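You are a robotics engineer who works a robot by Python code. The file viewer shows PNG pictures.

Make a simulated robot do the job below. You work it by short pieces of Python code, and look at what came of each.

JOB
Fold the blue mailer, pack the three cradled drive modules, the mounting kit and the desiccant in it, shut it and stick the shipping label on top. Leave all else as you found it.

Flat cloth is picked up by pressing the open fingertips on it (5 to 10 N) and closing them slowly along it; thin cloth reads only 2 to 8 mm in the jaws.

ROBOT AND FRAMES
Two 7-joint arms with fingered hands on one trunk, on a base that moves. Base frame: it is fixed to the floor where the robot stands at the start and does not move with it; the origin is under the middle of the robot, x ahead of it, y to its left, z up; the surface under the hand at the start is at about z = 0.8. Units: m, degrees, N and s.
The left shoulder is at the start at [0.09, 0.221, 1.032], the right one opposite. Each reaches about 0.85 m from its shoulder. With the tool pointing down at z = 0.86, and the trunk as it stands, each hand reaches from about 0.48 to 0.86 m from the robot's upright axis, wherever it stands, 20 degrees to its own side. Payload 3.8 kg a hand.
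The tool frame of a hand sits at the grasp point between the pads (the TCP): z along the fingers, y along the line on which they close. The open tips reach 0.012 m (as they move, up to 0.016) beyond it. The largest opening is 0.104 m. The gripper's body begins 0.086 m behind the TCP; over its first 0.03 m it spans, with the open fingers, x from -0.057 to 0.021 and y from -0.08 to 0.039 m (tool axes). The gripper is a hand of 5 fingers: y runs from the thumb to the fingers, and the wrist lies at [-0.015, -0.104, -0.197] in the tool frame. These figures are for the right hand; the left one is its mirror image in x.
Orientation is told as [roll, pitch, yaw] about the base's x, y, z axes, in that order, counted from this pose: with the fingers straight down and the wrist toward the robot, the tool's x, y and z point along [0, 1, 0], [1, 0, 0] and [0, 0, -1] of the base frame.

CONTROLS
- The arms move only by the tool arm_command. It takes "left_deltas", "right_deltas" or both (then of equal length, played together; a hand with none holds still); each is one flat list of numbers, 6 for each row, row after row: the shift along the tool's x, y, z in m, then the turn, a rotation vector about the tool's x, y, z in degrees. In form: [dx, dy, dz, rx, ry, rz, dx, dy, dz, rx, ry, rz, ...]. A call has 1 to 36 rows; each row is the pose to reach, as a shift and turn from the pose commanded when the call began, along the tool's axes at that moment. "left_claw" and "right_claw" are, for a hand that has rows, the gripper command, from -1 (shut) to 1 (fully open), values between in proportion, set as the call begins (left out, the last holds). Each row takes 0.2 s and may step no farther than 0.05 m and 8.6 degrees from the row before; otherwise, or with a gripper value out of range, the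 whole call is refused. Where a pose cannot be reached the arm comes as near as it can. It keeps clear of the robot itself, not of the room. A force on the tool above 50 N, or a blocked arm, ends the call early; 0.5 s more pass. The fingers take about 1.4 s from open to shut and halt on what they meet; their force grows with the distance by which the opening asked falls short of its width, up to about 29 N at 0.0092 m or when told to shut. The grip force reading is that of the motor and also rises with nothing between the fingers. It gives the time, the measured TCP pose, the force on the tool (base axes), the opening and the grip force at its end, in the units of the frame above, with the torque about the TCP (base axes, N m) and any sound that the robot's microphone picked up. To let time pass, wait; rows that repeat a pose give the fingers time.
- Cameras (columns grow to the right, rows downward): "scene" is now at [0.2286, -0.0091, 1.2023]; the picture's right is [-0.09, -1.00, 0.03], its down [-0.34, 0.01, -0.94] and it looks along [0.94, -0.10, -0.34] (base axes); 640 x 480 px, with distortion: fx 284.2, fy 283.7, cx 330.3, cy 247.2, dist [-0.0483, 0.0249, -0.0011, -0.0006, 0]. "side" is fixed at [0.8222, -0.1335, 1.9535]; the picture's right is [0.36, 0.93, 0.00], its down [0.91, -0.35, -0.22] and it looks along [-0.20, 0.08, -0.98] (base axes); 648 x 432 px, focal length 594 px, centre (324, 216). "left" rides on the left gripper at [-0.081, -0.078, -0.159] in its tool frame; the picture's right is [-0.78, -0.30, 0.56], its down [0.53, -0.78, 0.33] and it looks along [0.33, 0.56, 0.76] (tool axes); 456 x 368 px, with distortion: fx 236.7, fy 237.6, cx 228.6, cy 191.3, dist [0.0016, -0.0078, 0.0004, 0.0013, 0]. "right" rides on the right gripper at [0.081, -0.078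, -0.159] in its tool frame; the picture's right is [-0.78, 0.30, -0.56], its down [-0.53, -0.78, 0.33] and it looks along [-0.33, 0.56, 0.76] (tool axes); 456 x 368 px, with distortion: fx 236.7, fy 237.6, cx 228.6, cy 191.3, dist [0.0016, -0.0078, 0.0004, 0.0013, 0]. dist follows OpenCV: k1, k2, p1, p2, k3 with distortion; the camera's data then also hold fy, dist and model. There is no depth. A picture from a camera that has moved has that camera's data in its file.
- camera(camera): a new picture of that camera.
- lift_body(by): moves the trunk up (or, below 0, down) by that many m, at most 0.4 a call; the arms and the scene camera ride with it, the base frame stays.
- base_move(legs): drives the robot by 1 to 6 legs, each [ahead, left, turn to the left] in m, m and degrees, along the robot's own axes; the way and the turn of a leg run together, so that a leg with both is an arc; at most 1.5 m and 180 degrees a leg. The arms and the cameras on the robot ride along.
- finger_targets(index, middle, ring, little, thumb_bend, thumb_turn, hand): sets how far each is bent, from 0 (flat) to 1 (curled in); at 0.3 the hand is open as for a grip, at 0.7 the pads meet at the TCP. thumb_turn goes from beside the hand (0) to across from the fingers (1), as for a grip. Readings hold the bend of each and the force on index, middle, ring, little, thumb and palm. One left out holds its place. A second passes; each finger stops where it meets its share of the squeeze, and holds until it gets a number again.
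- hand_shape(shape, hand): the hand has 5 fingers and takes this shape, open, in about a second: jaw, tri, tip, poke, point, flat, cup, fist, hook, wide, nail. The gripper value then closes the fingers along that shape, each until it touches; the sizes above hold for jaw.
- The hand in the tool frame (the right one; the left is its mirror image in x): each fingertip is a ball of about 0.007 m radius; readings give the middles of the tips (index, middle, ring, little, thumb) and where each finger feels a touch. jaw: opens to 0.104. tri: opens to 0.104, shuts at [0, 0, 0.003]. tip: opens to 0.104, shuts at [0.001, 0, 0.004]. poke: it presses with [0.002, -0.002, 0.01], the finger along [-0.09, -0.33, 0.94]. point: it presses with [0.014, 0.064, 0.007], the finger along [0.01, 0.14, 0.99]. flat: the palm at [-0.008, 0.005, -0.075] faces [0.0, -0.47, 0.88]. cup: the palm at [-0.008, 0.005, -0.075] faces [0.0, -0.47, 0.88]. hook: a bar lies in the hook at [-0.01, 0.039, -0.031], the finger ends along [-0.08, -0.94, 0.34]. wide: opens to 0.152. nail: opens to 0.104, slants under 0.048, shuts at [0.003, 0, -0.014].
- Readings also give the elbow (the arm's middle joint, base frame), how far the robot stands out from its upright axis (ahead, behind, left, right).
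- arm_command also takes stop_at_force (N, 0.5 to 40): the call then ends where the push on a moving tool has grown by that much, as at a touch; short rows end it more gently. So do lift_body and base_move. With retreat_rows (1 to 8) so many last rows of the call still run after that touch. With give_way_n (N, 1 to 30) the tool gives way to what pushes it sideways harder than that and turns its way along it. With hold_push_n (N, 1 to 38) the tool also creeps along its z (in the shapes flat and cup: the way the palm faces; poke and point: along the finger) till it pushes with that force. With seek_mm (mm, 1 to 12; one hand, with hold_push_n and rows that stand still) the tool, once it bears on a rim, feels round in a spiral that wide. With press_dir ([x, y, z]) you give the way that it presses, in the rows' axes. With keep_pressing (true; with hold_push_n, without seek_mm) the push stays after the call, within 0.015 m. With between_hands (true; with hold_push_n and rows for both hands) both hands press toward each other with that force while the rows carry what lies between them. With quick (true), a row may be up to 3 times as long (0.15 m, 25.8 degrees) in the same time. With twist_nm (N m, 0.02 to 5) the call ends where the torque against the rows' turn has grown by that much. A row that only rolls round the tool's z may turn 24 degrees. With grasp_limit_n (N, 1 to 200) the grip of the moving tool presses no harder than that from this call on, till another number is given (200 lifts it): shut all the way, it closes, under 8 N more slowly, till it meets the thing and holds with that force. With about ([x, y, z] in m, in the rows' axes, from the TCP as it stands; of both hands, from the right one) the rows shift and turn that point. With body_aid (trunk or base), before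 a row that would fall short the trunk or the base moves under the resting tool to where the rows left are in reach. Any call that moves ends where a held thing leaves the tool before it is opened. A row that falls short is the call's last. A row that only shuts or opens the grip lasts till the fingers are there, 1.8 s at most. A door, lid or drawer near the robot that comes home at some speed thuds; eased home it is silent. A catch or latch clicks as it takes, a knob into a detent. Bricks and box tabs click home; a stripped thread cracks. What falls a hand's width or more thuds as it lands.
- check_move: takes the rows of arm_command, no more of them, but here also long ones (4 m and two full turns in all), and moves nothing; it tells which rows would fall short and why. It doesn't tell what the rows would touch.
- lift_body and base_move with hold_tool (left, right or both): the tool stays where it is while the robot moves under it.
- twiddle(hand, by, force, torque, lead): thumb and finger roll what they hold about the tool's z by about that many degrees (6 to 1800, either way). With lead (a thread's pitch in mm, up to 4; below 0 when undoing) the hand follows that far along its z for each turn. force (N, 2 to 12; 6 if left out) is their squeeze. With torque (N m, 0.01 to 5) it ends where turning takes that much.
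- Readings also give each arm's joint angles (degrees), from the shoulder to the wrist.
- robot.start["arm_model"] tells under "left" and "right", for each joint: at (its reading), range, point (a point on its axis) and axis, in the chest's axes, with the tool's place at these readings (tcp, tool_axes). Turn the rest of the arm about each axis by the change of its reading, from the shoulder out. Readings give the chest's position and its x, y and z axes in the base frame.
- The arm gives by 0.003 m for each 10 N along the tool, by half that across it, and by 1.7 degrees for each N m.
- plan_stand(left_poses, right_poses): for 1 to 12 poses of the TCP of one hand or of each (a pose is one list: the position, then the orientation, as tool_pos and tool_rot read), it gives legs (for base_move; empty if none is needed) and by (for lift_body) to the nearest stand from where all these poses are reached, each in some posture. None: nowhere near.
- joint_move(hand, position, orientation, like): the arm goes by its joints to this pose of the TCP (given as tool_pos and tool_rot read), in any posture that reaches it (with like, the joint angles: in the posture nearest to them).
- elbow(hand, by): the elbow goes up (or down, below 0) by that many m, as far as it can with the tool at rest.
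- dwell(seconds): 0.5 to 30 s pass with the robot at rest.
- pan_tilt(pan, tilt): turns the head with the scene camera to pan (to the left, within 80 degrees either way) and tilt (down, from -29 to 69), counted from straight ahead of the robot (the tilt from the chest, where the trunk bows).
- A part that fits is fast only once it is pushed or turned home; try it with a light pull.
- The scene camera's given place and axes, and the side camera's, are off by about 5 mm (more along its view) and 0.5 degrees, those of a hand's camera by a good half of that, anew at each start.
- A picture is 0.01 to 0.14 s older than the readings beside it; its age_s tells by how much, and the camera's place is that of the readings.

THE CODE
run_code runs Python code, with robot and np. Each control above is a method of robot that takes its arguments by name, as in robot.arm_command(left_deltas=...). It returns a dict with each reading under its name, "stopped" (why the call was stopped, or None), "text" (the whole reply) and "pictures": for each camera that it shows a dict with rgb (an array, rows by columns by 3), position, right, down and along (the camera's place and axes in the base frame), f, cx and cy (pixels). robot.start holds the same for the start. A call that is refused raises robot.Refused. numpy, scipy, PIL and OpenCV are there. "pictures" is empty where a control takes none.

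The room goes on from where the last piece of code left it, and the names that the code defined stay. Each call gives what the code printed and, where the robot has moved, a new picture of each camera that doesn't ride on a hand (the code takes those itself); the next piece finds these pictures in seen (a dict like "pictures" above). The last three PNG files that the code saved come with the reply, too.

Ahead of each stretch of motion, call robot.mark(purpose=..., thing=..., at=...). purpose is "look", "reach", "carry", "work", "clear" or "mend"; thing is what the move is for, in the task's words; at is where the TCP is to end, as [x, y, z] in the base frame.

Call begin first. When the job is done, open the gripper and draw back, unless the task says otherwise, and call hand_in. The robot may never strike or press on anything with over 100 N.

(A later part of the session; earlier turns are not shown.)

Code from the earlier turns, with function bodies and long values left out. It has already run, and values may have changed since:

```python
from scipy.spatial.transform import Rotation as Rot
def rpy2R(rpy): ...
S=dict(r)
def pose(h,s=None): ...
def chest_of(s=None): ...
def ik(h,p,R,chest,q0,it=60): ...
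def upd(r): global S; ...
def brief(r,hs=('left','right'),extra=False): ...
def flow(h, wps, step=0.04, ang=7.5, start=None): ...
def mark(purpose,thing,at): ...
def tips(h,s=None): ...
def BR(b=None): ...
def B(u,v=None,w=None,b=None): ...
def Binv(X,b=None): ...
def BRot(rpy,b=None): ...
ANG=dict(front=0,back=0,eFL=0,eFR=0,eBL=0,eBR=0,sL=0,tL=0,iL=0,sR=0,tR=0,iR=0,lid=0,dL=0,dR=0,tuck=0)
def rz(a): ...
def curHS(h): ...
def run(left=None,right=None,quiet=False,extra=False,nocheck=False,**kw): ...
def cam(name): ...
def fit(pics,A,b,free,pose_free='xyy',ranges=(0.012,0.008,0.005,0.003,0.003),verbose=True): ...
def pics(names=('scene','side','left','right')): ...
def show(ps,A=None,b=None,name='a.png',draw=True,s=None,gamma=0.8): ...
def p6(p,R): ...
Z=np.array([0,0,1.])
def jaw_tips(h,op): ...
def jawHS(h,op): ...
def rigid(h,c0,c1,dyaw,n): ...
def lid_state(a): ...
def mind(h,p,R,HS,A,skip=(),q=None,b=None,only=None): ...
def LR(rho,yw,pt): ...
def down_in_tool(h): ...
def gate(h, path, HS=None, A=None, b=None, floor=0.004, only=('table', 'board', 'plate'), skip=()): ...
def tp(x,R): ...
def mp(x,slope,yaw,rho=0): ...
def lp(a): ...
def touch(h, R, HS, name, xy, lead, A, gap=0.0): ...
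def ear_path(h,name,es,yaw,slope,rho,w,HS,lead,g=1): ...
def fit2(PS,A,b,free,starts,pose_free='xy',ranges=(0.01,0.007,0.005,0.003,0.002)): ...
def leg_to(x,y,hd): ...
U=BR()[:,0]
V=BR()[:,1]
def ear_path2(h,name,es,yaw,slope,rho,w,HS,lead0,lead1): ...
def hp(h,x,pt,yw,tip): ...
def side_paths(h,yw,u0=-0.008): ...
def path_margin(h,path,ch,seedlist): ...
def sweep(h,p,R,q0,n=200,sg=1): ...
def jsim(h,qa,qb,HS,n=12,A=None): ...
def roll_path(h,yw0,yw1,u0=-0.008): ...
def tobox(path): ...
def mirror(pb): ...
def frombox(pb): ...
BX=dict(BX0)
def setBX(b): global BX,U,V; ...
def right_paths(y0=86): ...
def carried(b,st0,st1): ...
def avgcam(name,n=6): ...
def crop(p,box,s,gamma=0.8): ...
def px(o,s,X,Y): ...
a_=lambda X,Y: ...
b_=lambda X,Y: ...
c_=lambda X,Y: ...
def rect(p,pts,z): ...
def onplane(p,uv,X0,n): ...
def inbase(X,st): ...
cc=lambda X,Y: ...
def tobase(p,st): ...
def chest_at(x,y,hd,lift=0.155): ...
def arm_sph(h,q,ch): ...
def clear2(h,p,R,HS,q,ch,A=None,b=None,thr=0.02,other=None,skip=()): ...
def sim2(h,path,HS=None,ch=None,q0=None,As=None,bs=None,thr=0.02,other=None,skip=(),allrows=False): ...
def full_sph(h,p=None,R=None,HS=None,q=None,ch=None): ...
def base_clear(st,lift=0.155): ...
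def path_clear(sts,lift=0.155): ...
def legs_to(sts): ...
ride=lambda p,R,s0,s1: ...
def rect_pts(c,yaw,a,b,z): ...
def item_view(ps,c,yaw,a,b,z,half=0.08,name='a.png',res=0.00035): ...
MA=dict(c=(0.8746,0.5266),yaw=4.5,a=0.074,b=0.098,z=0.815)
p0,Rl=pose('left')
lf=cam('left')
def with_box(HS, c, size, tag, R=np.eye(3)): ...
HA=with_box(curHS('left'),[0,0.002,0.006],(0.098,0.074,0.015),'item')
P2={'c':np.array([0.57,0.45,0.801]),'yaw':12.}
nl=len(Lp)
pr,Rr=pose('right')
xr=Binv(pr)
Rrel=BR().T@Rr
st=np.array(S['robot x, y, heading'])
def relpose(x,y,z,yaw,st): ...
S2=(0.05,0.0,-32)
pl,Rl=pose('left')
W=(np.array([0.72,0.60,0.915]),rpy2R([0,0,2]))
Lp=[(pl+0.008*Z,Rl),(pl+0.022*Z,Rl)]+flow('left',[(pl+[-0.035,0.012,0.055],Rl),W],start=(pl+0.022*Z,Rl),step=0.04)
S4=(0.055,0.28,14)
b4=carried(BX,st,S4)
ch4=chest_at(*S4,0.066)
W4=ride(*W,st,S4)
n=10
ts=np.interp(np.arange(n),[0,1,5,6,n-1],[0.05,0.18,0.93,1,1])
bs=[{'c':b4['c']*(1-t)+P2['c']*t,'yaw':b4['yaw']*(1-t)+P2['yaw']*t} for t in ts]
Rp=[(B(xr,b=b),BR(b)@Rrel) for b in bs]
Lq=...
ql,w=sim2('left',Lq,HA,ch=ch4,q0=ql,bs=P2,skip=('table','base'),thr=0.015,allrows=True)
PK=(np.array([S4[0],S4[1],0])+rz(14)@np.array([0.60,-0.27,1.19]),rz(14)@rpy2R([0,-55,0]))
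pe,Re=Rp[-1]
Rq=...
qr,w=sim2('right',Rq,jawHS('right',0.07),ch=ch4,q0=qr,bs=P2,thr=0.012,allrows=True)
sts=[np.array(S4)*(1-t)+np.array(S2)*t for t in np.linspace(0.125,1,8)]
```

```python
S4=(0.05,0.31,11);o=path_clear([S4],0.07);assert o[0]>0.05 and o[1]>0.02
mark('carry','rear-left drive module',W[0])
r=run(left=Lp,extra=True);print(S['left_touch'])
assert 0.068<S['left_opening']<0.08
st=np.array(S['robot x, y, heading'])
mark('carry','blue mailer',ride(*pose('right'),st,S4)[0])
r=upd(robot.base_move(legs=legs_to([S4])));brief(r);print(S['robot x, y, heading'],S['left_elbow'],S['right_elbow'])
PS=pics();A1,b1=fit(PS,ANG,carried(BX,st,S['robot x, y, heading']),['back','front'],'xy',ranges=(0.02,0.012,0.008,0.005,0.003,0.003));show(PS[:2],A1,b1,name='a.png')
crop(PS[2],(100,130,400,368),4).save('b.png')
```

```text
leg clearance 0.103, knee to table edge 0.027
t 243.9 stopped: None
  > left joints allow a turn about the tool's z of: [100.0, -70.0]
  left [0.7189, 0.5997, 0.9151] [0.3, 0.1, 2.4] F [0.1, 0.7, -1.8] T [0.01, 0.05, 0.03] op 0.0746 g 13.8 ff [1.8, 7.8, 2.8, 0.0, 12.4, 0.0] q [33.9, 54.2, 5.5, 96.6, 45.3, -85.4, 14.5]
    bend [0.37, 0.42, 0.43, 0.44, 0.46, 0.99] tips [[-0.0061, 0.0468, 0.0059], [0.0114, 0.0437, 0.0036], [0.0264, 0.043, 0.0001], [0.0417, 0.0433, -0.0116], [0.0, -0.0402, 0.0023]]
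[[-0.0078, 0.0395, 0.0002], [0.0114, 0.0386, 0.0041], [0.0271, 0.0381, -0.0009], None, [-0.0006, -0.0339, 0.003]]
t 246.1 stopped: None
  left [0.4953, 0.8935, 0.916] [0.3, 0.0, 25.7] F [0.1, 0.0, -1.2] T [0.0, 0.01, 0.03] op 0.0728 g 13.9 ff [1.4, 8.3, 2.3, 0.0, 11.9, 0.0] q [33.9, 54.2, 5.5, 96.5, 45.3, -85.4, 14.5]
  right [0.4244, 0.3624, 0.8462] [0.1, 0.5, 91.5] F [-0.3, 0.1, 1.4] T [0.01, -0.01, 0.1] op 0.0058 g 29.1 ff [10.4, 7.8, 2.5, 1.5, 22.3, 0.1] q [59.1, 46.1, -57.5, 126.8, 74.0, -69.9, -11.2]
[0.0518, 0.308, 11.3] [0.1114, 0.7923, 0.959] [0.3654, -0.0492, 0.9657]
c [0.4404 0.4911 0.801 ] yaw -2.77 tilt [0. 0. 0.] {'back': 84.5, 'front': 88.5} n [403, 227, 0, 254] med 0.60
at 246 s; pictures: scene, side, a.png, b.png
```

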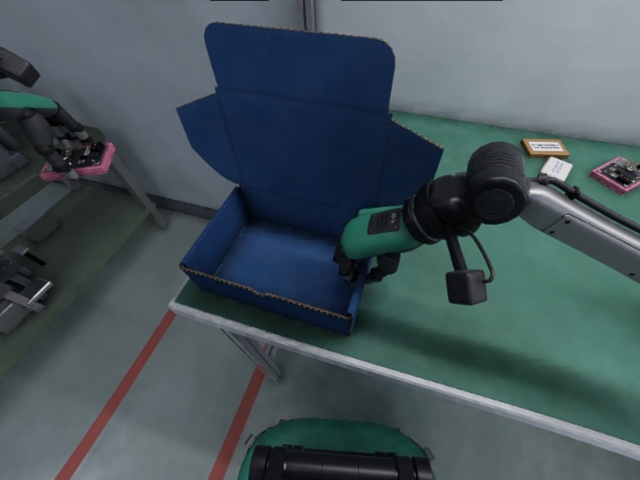

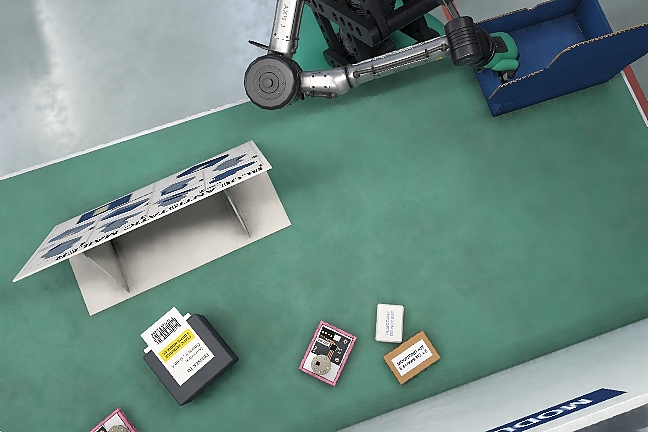

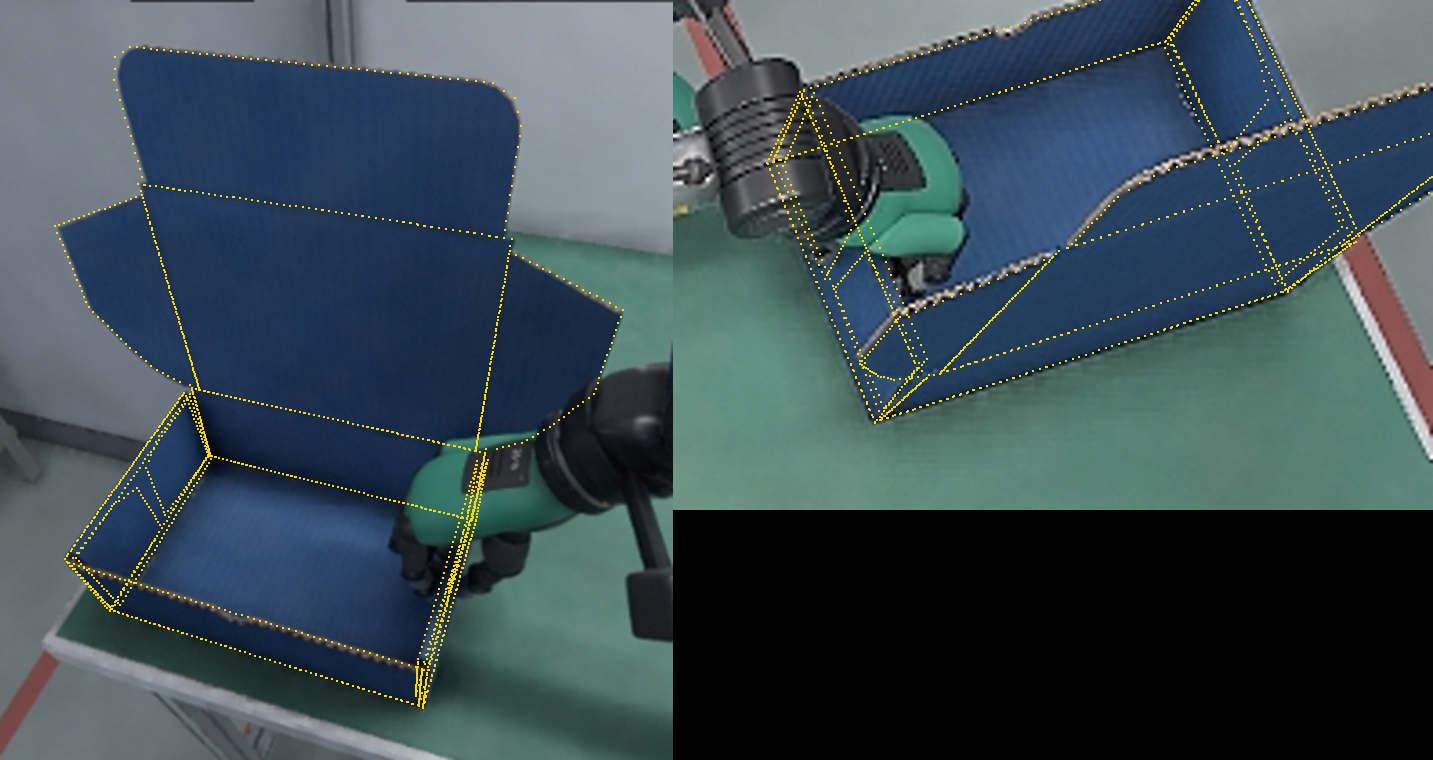

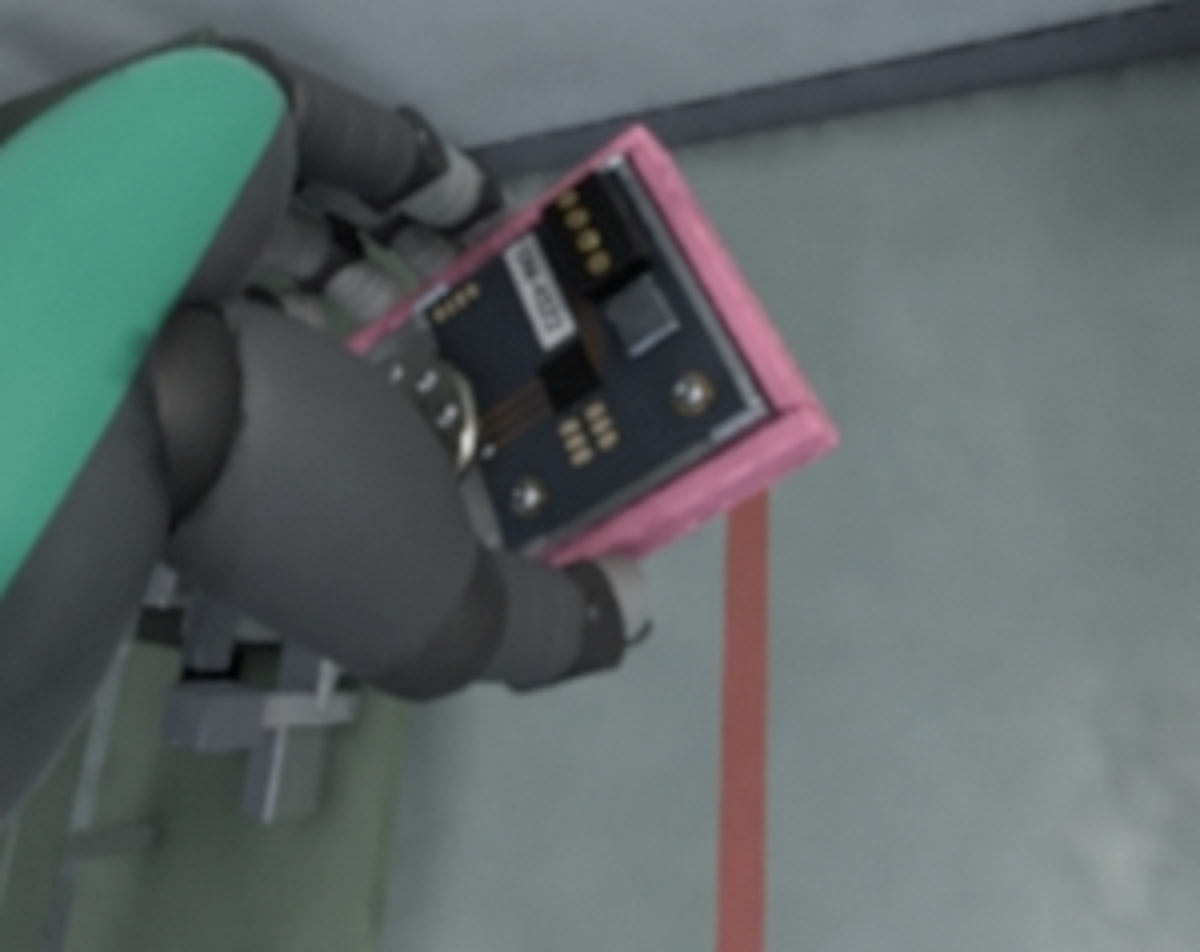

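```python
setBX(b1)
def in_tool(h,p,uv,z):
    P,R=pose(h);return R.T@(onplane(p,uv,P+R[:,2]*z,R[:,2])-P)
c1=in_tool('left',PS[2],px((100,130),4,638,125),-0.001);c2=in_tool('left',PS[2],px((100,130),4,812,402),-0.001);c3=in_tool('left',PS[2],px((100,130),4,350,345),-0.001)
print(c1.round(4),c2.round(4),c3.round(4),np.linalg.norm(c1-c2),np.degrees(np.arctan2(*(c1-c2)[:2])),np.degrees(np.arctan2(-(c3-c1)[1],(c3-c1)[0])))
pr,Rr=pose('right');xr=Binv(pr);Rrel=BR().T@Rr
pl,Rl=pose('left')
Lq=flow('left',[([0.48,0.76,0.925],rpy2R([0,0,20])),(B(-0.02,0.10,0.125,b=P2),rpy2R([0,0,11]))],step=0.042);n=len(Lq);print(n)
ts=np.interp(np.arange(n),[0,1,n-4,n-3,n-1],[0.06,0.22,0.93,1,1])
bs=[{'c':BX['c']*(1-t)+P2['c']*t,'yaw':BX['yaw']*(1-t)+P2['yaw']*t} for t in ts]
Rp=[(B(xr,b=b),BR(b)@Rrel) for b in bs]
qr,w1=sim2('right',Rp,bs=bs,skip=('sR','tR','iR','eBR','eFR'),thr=0.01)
ql,w2=sim2('left',Lq,HA,bs=bs,thr=0.03,other=full_sph('right',*Rp[-1],q=qr));assert min(w1,w2)>0.015
mark('carry','blue mailer',Rp[-1][0])
r=run(left=Lq,right=Rp)
PS=pics();A1,b1=fit(PS,ANG,P2,['back','front'],'xy',ranges=(0.02,0.012,0.008,0.005,0.003,0.003));show(PS[:2],A1,b1,name='a.png');show(PS[2:],A1,b1,name='b.png',draw=False)
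```

```text
[-0.0462  0.0429 -0.001 ] [-0.0507 -0.0249 -0.001 ] [ 0.0375  0.0386 -0.001 ] 0.06801195047387146 3.811818100845178 2.9867542663806756
9
r 8 [0.587 0.322 0.846] e0 j6:33 el [ 0.4  -0.    0.99] 
l 8 [0.53  0.544 0.926] e0 j6:9 el [0.23 0.71 0.92] 
t 249.2 stopped: None
  > left joints allow a turn about the tool's z of: [210.0, -120.0]
  > right joints allow a turn about the tool's z of: [210.0, -120.0]
  left [0.5314, 0.5426, 0.9252] [-0.1, 0.0, 11.0] F [-0.6, 0.1, -1.3] T [-0.03, 0.04, -0.01] op 0.0719 g 14.1 ff [1.3, 8.6, 2.6, 0.0, 12.2, 0.1] q [51.8, 29.8, -31.1, 121.0, 28.7, -105.8, 41.7]
  right [0.5864, 0.3215, 0.848] [0.0, 0.4, 105.8] F [-0.7, 0.1, -0.9] T [0.05, 0.03, 0.03] op 0.0066 g 28.7 ff [13.4, 6.9, 1.9, 0.6, 22.5, 0.0] q [68.8, 36.3, -53.0, 86.4, 92.9, -82.1, -54.7]
c [0.5726 0.449  0.801 ] yaw 10.48 tilt [0. 0. 0.] {'back': 84.5, 'front': 87.5} n [294, 401, 169, 240] med 0.62
at 249 s; pictures: scene, side, a.png, b.png
```

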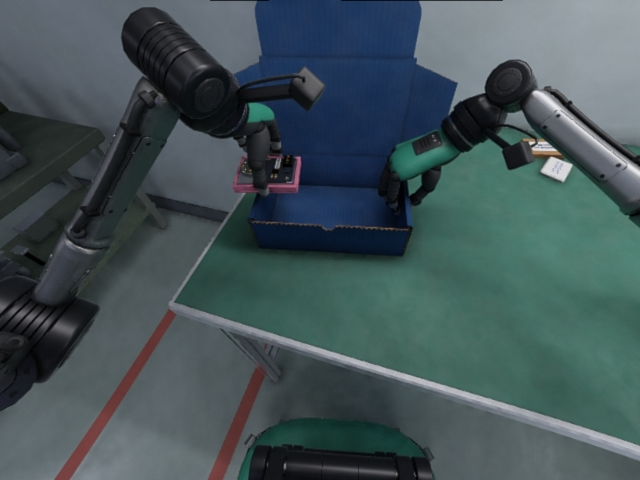

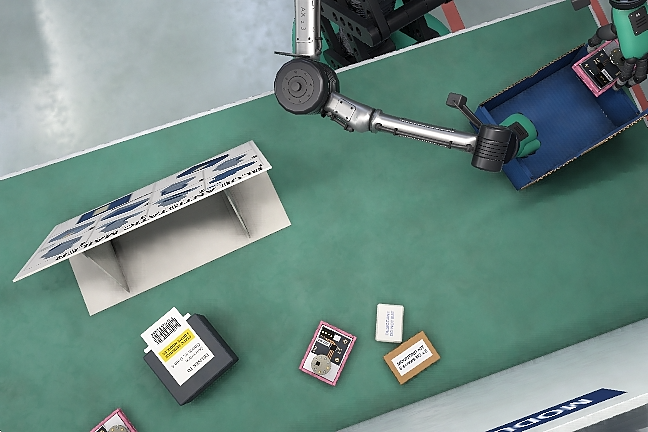

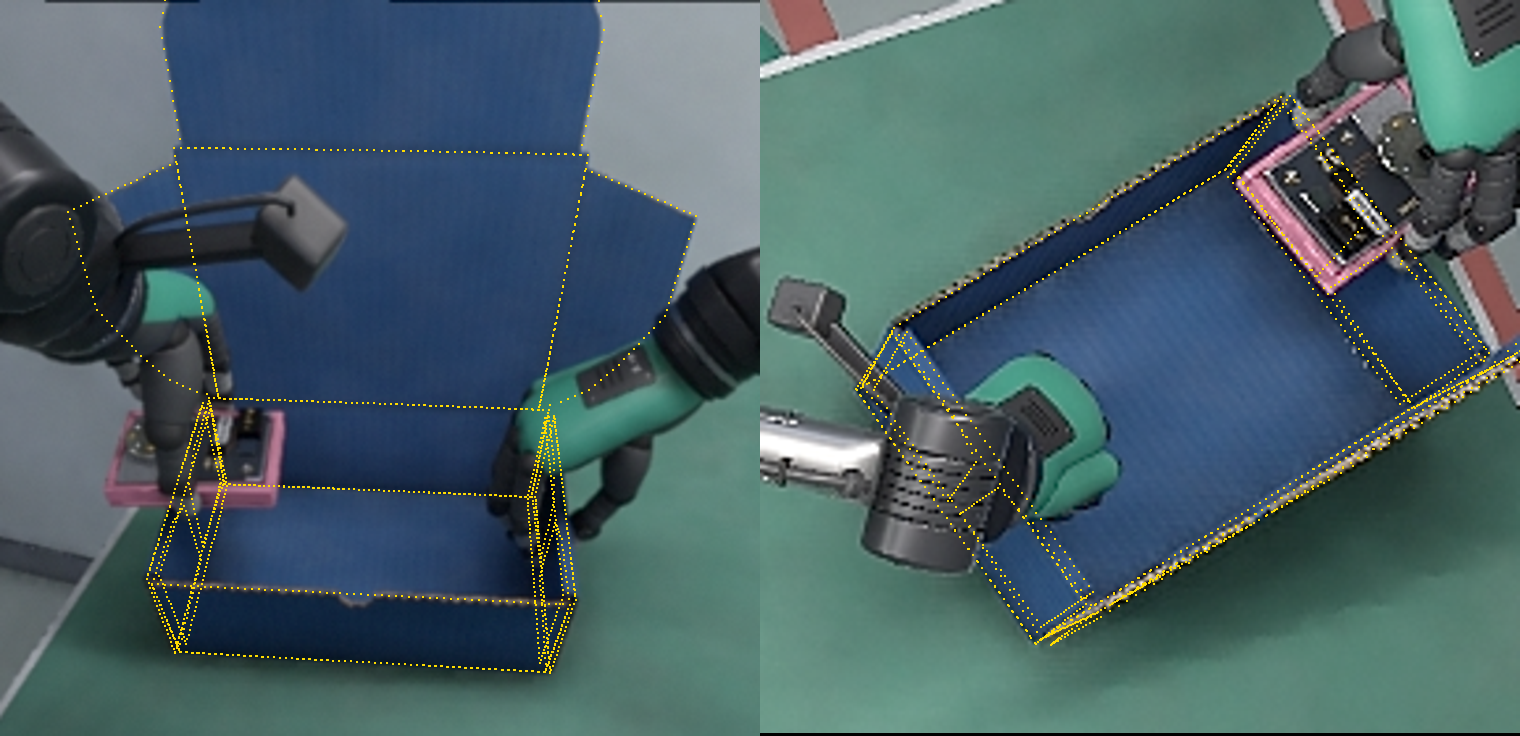

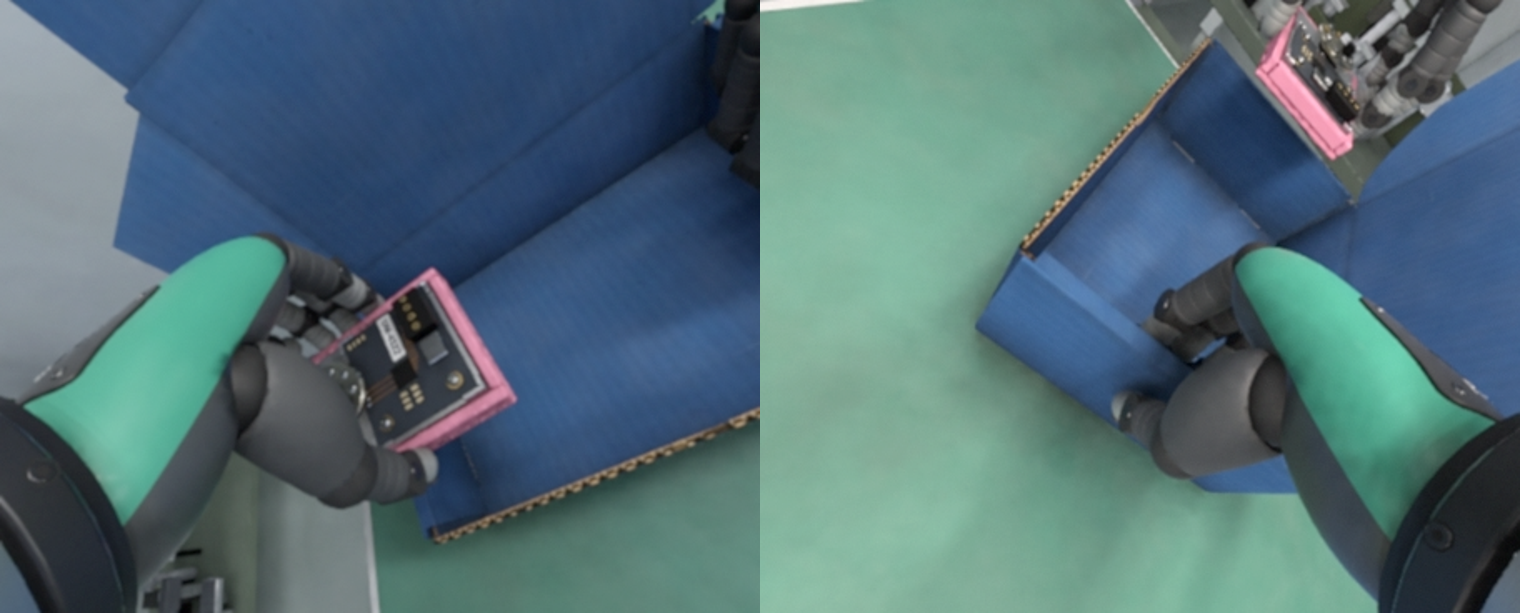

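```python
setBX(b1);ANG.update(front=88.5,back=84.5)
p0,Rr=pose('right')
mark('work','right inner wall of the mailer',p0)
r=run(right=[(p0-0.0015*Z,Rr)]*3,right_claw=-0.4,extra=True)
PS=pics();show(PS[2:],A1,b1,name='b.png',draw=False)
```

```text
t 250.3 stopped: None
  > right joints allow a turn about the tool's z of: [210.0, -120.0]
  > heard: click, click
  right [0.5868, 0.3231, 0.8454] [0.2, 0.5, 106.3] F [-0.4, -0.2, 0.1] T [0.0, 0.01, -0.03] op 0.0294 g 0.1 ff [0.0, 0.1, 0.0, 0.1, 0.0, 0.0] q [68.8, 36.1, -53.0, 86.1, 93.0, -82.3, -55.3]
    bend [0.59, 0.59, 0.59, 0.6, 0.58, 1.0] tips [[0.0074, 0.0227, 0.0039], [-0.0113, 0.0217, 0.0043], [-0.0271, 0.0227, 0.0006], [-0.0424, 0.0209, -0.0125], [0.0, -0.0216, 0.0019]]
at 250 s; pictures: scene, side, b.png
```

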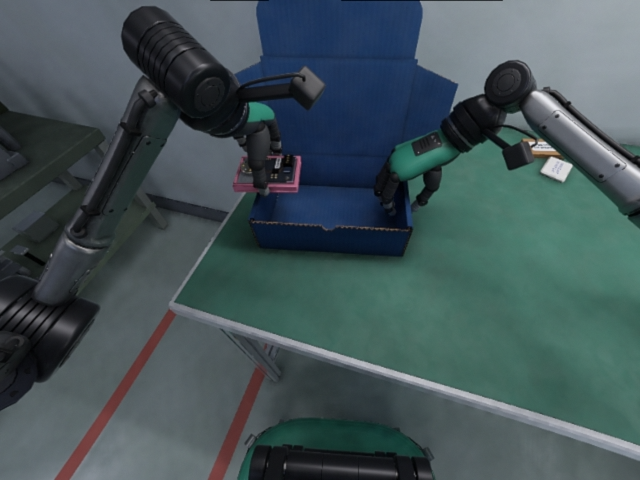

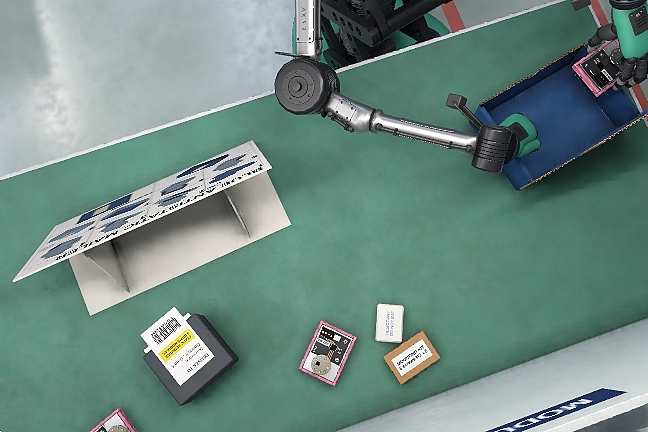

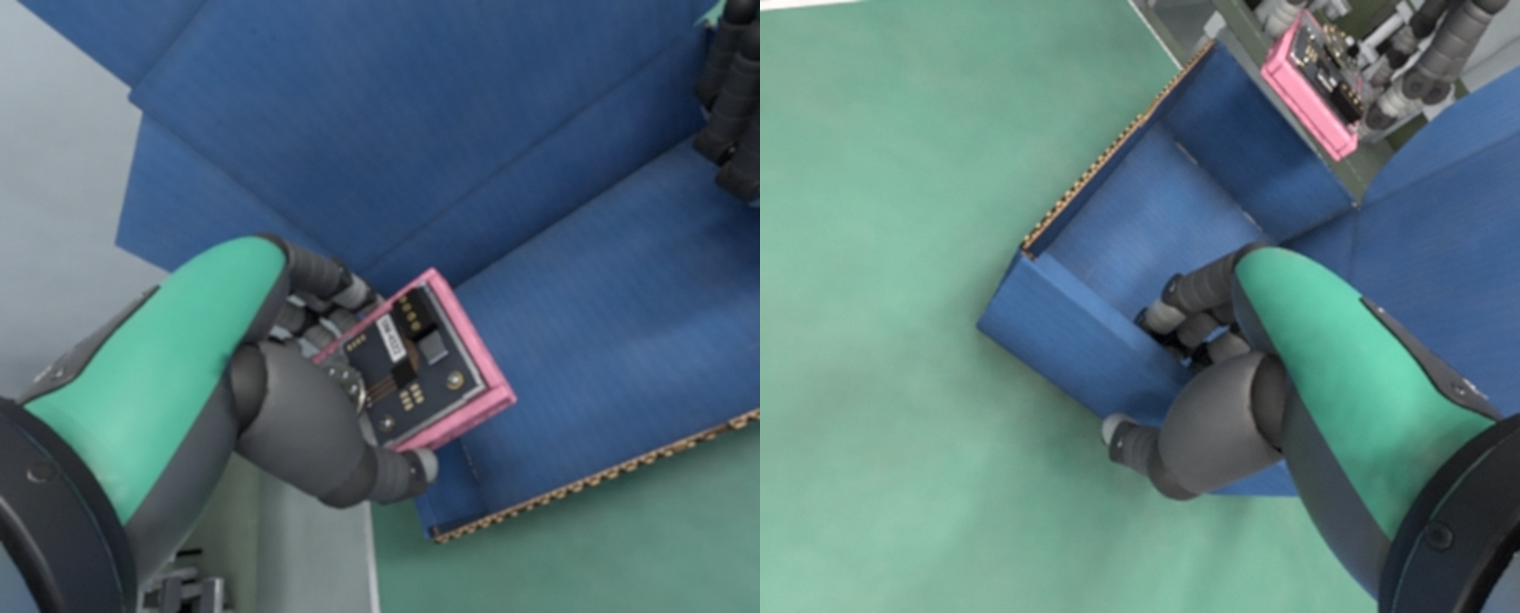

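```python
st=np.array(S['robot x, y, heading'])
PK=(np.array([st[0],st[1],0])+rz(st[2])@np.array([0.57,-0.35,1.2]),rz(st[2])@rpy2R([0,-55,-3]))
pe,Re=pose('right')
Rq=flow('right',[(pe+0.06*Z,Re),(pe+[0.005,-0.08,0.12],rpy2R([0,-8,85])),([0.645,0.13,1.09],rpy2R([0,-35,42])),PK],step=0.046,ang=8.2);n=len(Rq);print(n)
HA=with_box(curHS('left'),[0.0005,0.003,0.006],(0.098,0.074,0.015),'item',Rot.from_euler('z',-3.3,degrees=True).as_matrix())
Rp_=BRot([0,0,-3.3]);off=Rp_@np.array([0.0005,0.003,0])
PA=(B(0.008,-0.058,0.0168)-off,Rp_)
Lq=[pose('left')]*3+flow('left',[(B(-0.008,0.0,0.118),Rp_),(PA[0]+0.085*Z+0.008*V-0.004*U,Rp_),(PA[0]+0.04*Z,Rp_),(PA[0]+0.012*Z,Rp_)],step=0.03)+[(PA[0]+0.004*Z,Rp_),PA]
print(len(Lq));m=max(n,len(Lq));Lq=[pose('left')]*(m-len(Lq))+Lq;Rq=Rq+[Rq[-1]]*(m-n)
q=S['right_joint angles'];oth=[]
for p,R in Rq:q,e=ik('right',p,R,chest_of(),q);oth.append(full_sph('right',p,R,q=q))
qr,w1=sim2('right',Rq,thr=0.012)
ql,w2=sim2('left',Lq,HA,thr=0.012,other=oth,skip=('base','table'))
assert w2>0.005
mark('carry','first drive module',PA[0])
r=run(left=Lq,right=Rq,extra=True)
PS=pics();show(PS[:2],ANG,BX,name='a.png',draw=False);show(PS[2:3],ANG,BX,name='b.png')
```

```text
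16
13
r 0 [0.587 0.323 0.889] e0 j6:29 el [0.41 0.   1.  ] index3-tR:9 index3-iR:9
r 15 [0.679 0.076 1.2  ] e0 j4:19 el [ 0.23 -0.18  1.12] 
l 15 [0.588 0.393 0.818] e0 j6:23 el [0.27 0.62 0.9 ] 
t 254.7 stopped: None
  > left joints allow a turn about the tool's z of: [140.0, -110.0]
  > right joints allow a turn about the tool's z of: [80.0, -20.0]
  left [0.5882, 0.3942, 0.8172] [0.1, 0.2, 7.2] F [0.2, -0.1, -1.2] T [0.02, 0.0, 0.01] op 0.0719 g 13.9 ff [1.3, 8.5, 2.4, 0.0, 12.1, 0.0] q [57.2, 14.0, -56.1, 99.1, 16.8, -90.7, 53.4]
    bend [0.39, 0.42, 0.42, 0.44, 0.46, 0.99] tips [[-0.0062, 0.046, 0.0062], [0.0107, 0.044, 0.0043], [0.027, 0.0437, 0.0008], [0.0417, 0.0433, -0.0116], [-0.0004, -0.0387, 0.0028]]
  right [0.6768, 0.0745, 1.1996] [0.4, -55.2, 7.7] F [-0.2, 0.7, 0.0] T [-0.01, 0.0, -0.03] op 0.0326 g 0.0 ff [0.0, 0.1, 0.0, 0.0, 0.0, 0.1] q [60.4, 94.0, -27.0, 125.2, 32.3, -39.9, 67.0]
    bend [0.58, 0.58, 0.58, 0.58, 0.56, 1.0] tips [[0.0061, 0.0218, 0.0045], [-0.0113, 0.0217, 0.0043], [-0.0276, 0.0239, 0.0004], [-0.0419, 0.0253, -0.012], [-0.0001, -0.023, 0.0016]]
at 255 s; pictures: scene, side, a.png, b.png
```

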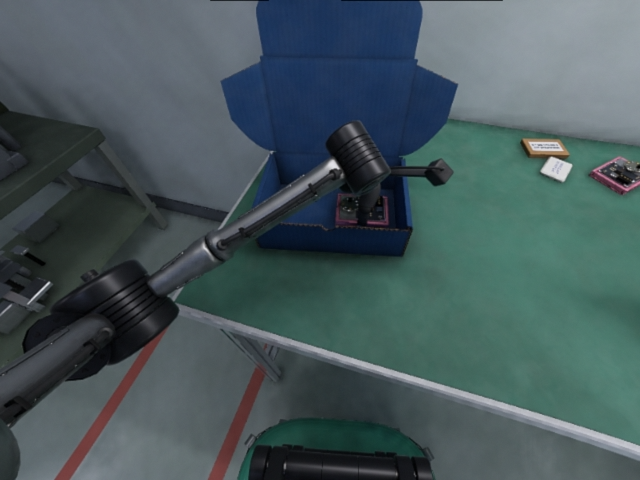

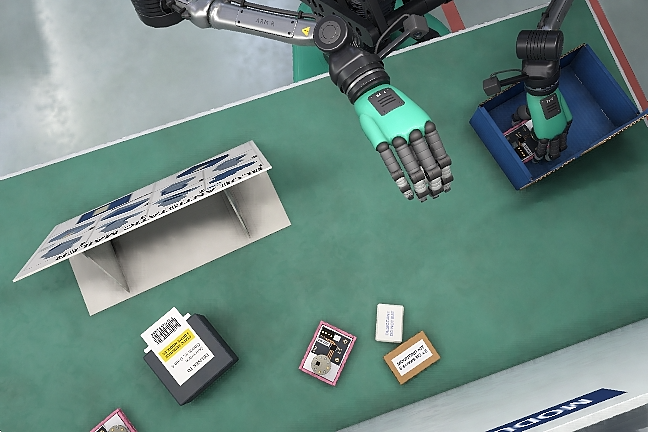

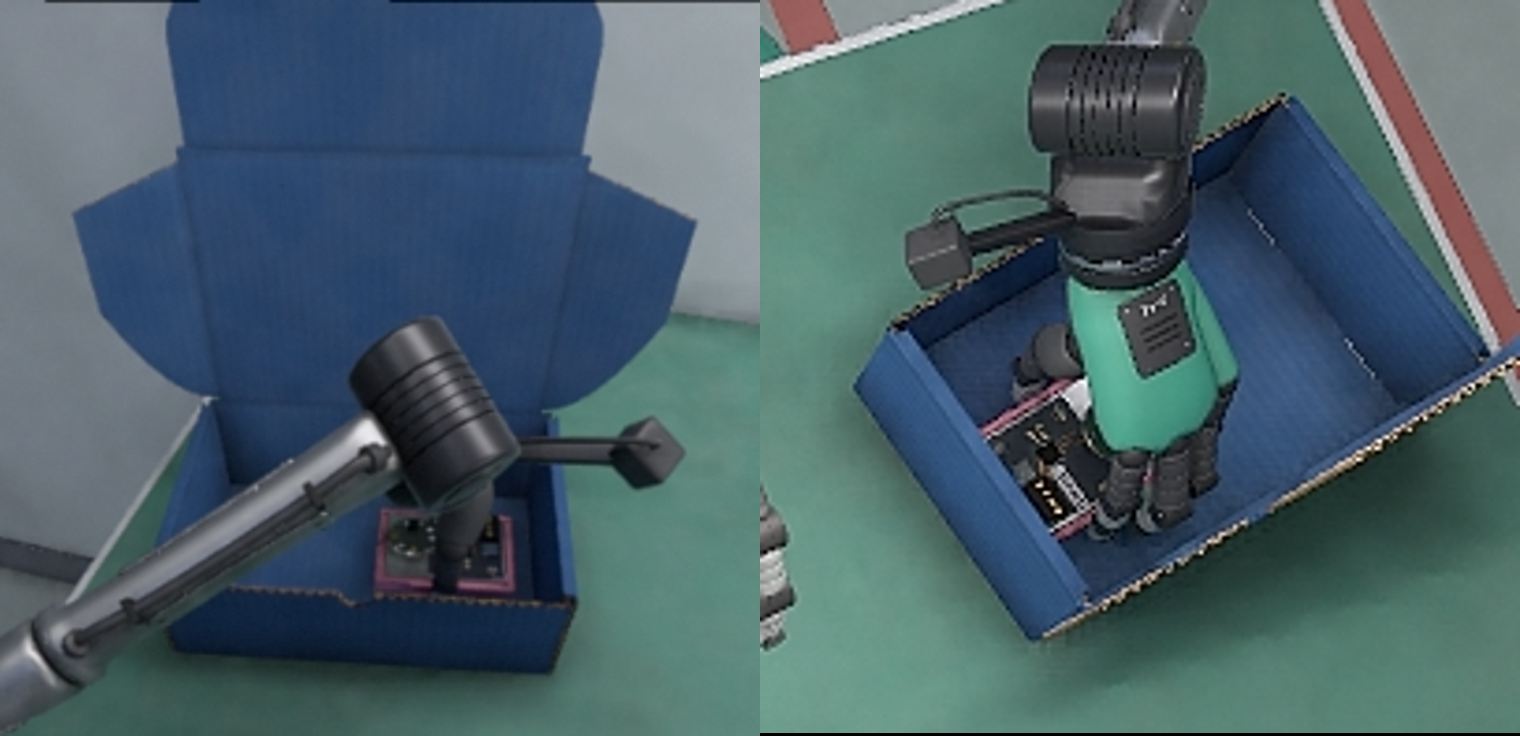

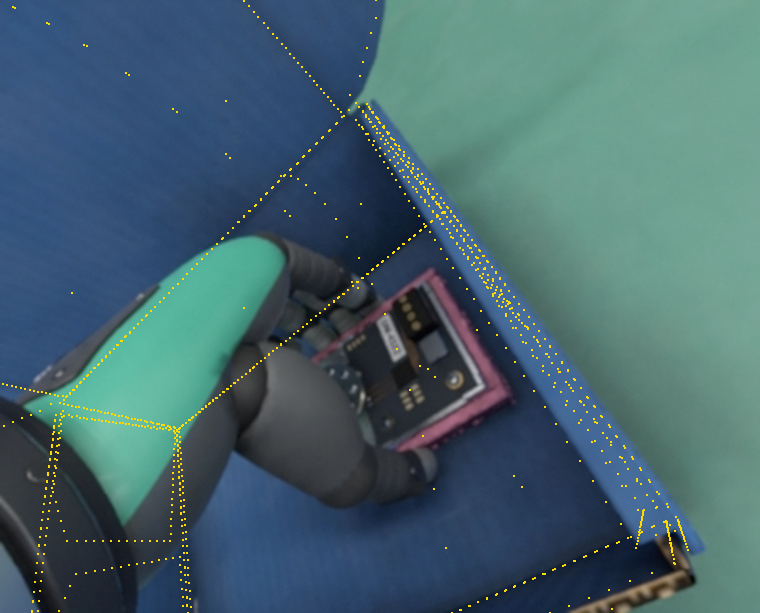

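```python
def thumb_push(h,v,yw,u0=-0.040,u1=0.0035,op=0.083):
    T=jaw_tips(h,op)[4]
    return [hp(h,(u0+(u1-u0)*t,v,0.0135),pt,yw,T) for t,pt in[(0,-7),(0.03,-14),(0.15,-21),(0.38,-28),(0.62,-34),(0.85,-39),(1,-42)]]
print([Binv(t).round(4).tolist() for t in tips('left')])
TP=thumb_push('left',-0.058,-2)
pe,Re=TP[-1]
Out=flow('left',[(pe-0.012*U+0.02*Z,BRot([0,-36,-2])),(B(-0.005,-0.05,0.125),BRot([0,-15,-2]))],start=TP[-1],step=0.035)
ql,w=sim2('left',TP+Out,jawHS('left',0.083),thr=0.01,skip=('base','table'))
assert w>0.002
p0,Rl=pose('left')
mark('clear','first drive module',p0)
r=run(left=[(p0-0.0012*Z,Rl)]*3,left_claw=2*0.083/0.104-1,extra=True)
mark('work','first drive module',TP[-1][0])
r=run(left=TP,extra=True)
PS=pics();A1,b1=fit(PS,ANG,BX,['back'],'xy');show(PS[:2],A1,b1,name='a.png',draw=False);show(PS[2:3],A1,b1,name='b.png',draw=False)
```

```text
[[0.0509, -0.0656, 0.0098], [0.0499, -0.0486, 0.0118], [0.0505, -0.0323, 0.0153], [0.051, -0.0176, 0.0277], [-0.0333, -0.0549, 0.0135]]
l 5 [0.617 0.397 0.847] e0 j4:36 el [0.24 0.66 0.89] palm-front:8 middle3-back:9 middle3-lid:10
l 6 [0.622 0.398 0.849] e0 j4:37 el [0.24 0.66 0.89] palm-front:4 middle3-back:6 middle3-lid:6
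l 10 [0.577 0.399 0.926] e0 j6:17 el [0.28 0.64 0.93] 
t 255.8 stopped: None
  > left joints allow a turn about the tool's z of: [140.0, -110.0]
  left [0.5891, 0.3923, 0.8177] [0.1, 0.2, 7.2] F [0.5, 0.4, -0.2] T [0.0, 0.05, -0.02] op 0.0833 g 0.0 ff [0.0, 0.0, 0.0, 0.0, 0.0, 0.0] q [57.3, 13.8, -56.2, 98.8, 16.7, -90.6, 53.4]
    bend [0.35, 0.38, 0.39, 0.41, 0.41, 0.99] tips [[-0.006, 0.0493, 0.0058], [0.0108, 0.0483, 0.0041], [0.0286, 0.0475, 0.0006], [0.0419, 0.0474, -0.0141], [-0.0008, -0.0454, 0.0023]]
t 257.7 stopped: None
  > left joints allow a turn about the tool's z of: [100.0, -90.0]
  left [0.6214, 0.3982, 0.8505] [0.2, -42.0, 8.5] F [0.1, -1.0, -1.4] T [0.01, 0.01, 0.02] op 0.0836 g 0.0 ff [0.0, 0.0, 0.0, 0.0, 0.6, 0.0] q [51.8, 22.5, -70.5, 107.4, -29.4, -73.0, 76.8]
    bend [0.38, 0.38, 0.38, 0.39, 0.38, 0.98] tips [[-0.0057, 0.0492, 0.0049], [0.0108, 0.0483, 0.0041], [0.0277, 0.0498, 0.0005], [0.0432, 0.048, -0.0155], [0.0002, -0.0497, 0.0026]]
c [0.5755 0.449  0.801 ] yaw 10.50 tilt [0. 0. 0.] {'back': 84.7} n [384, 473, 173, 0] med 0.54
at 258 s; pictures: scene, side, a.png, b.png
```

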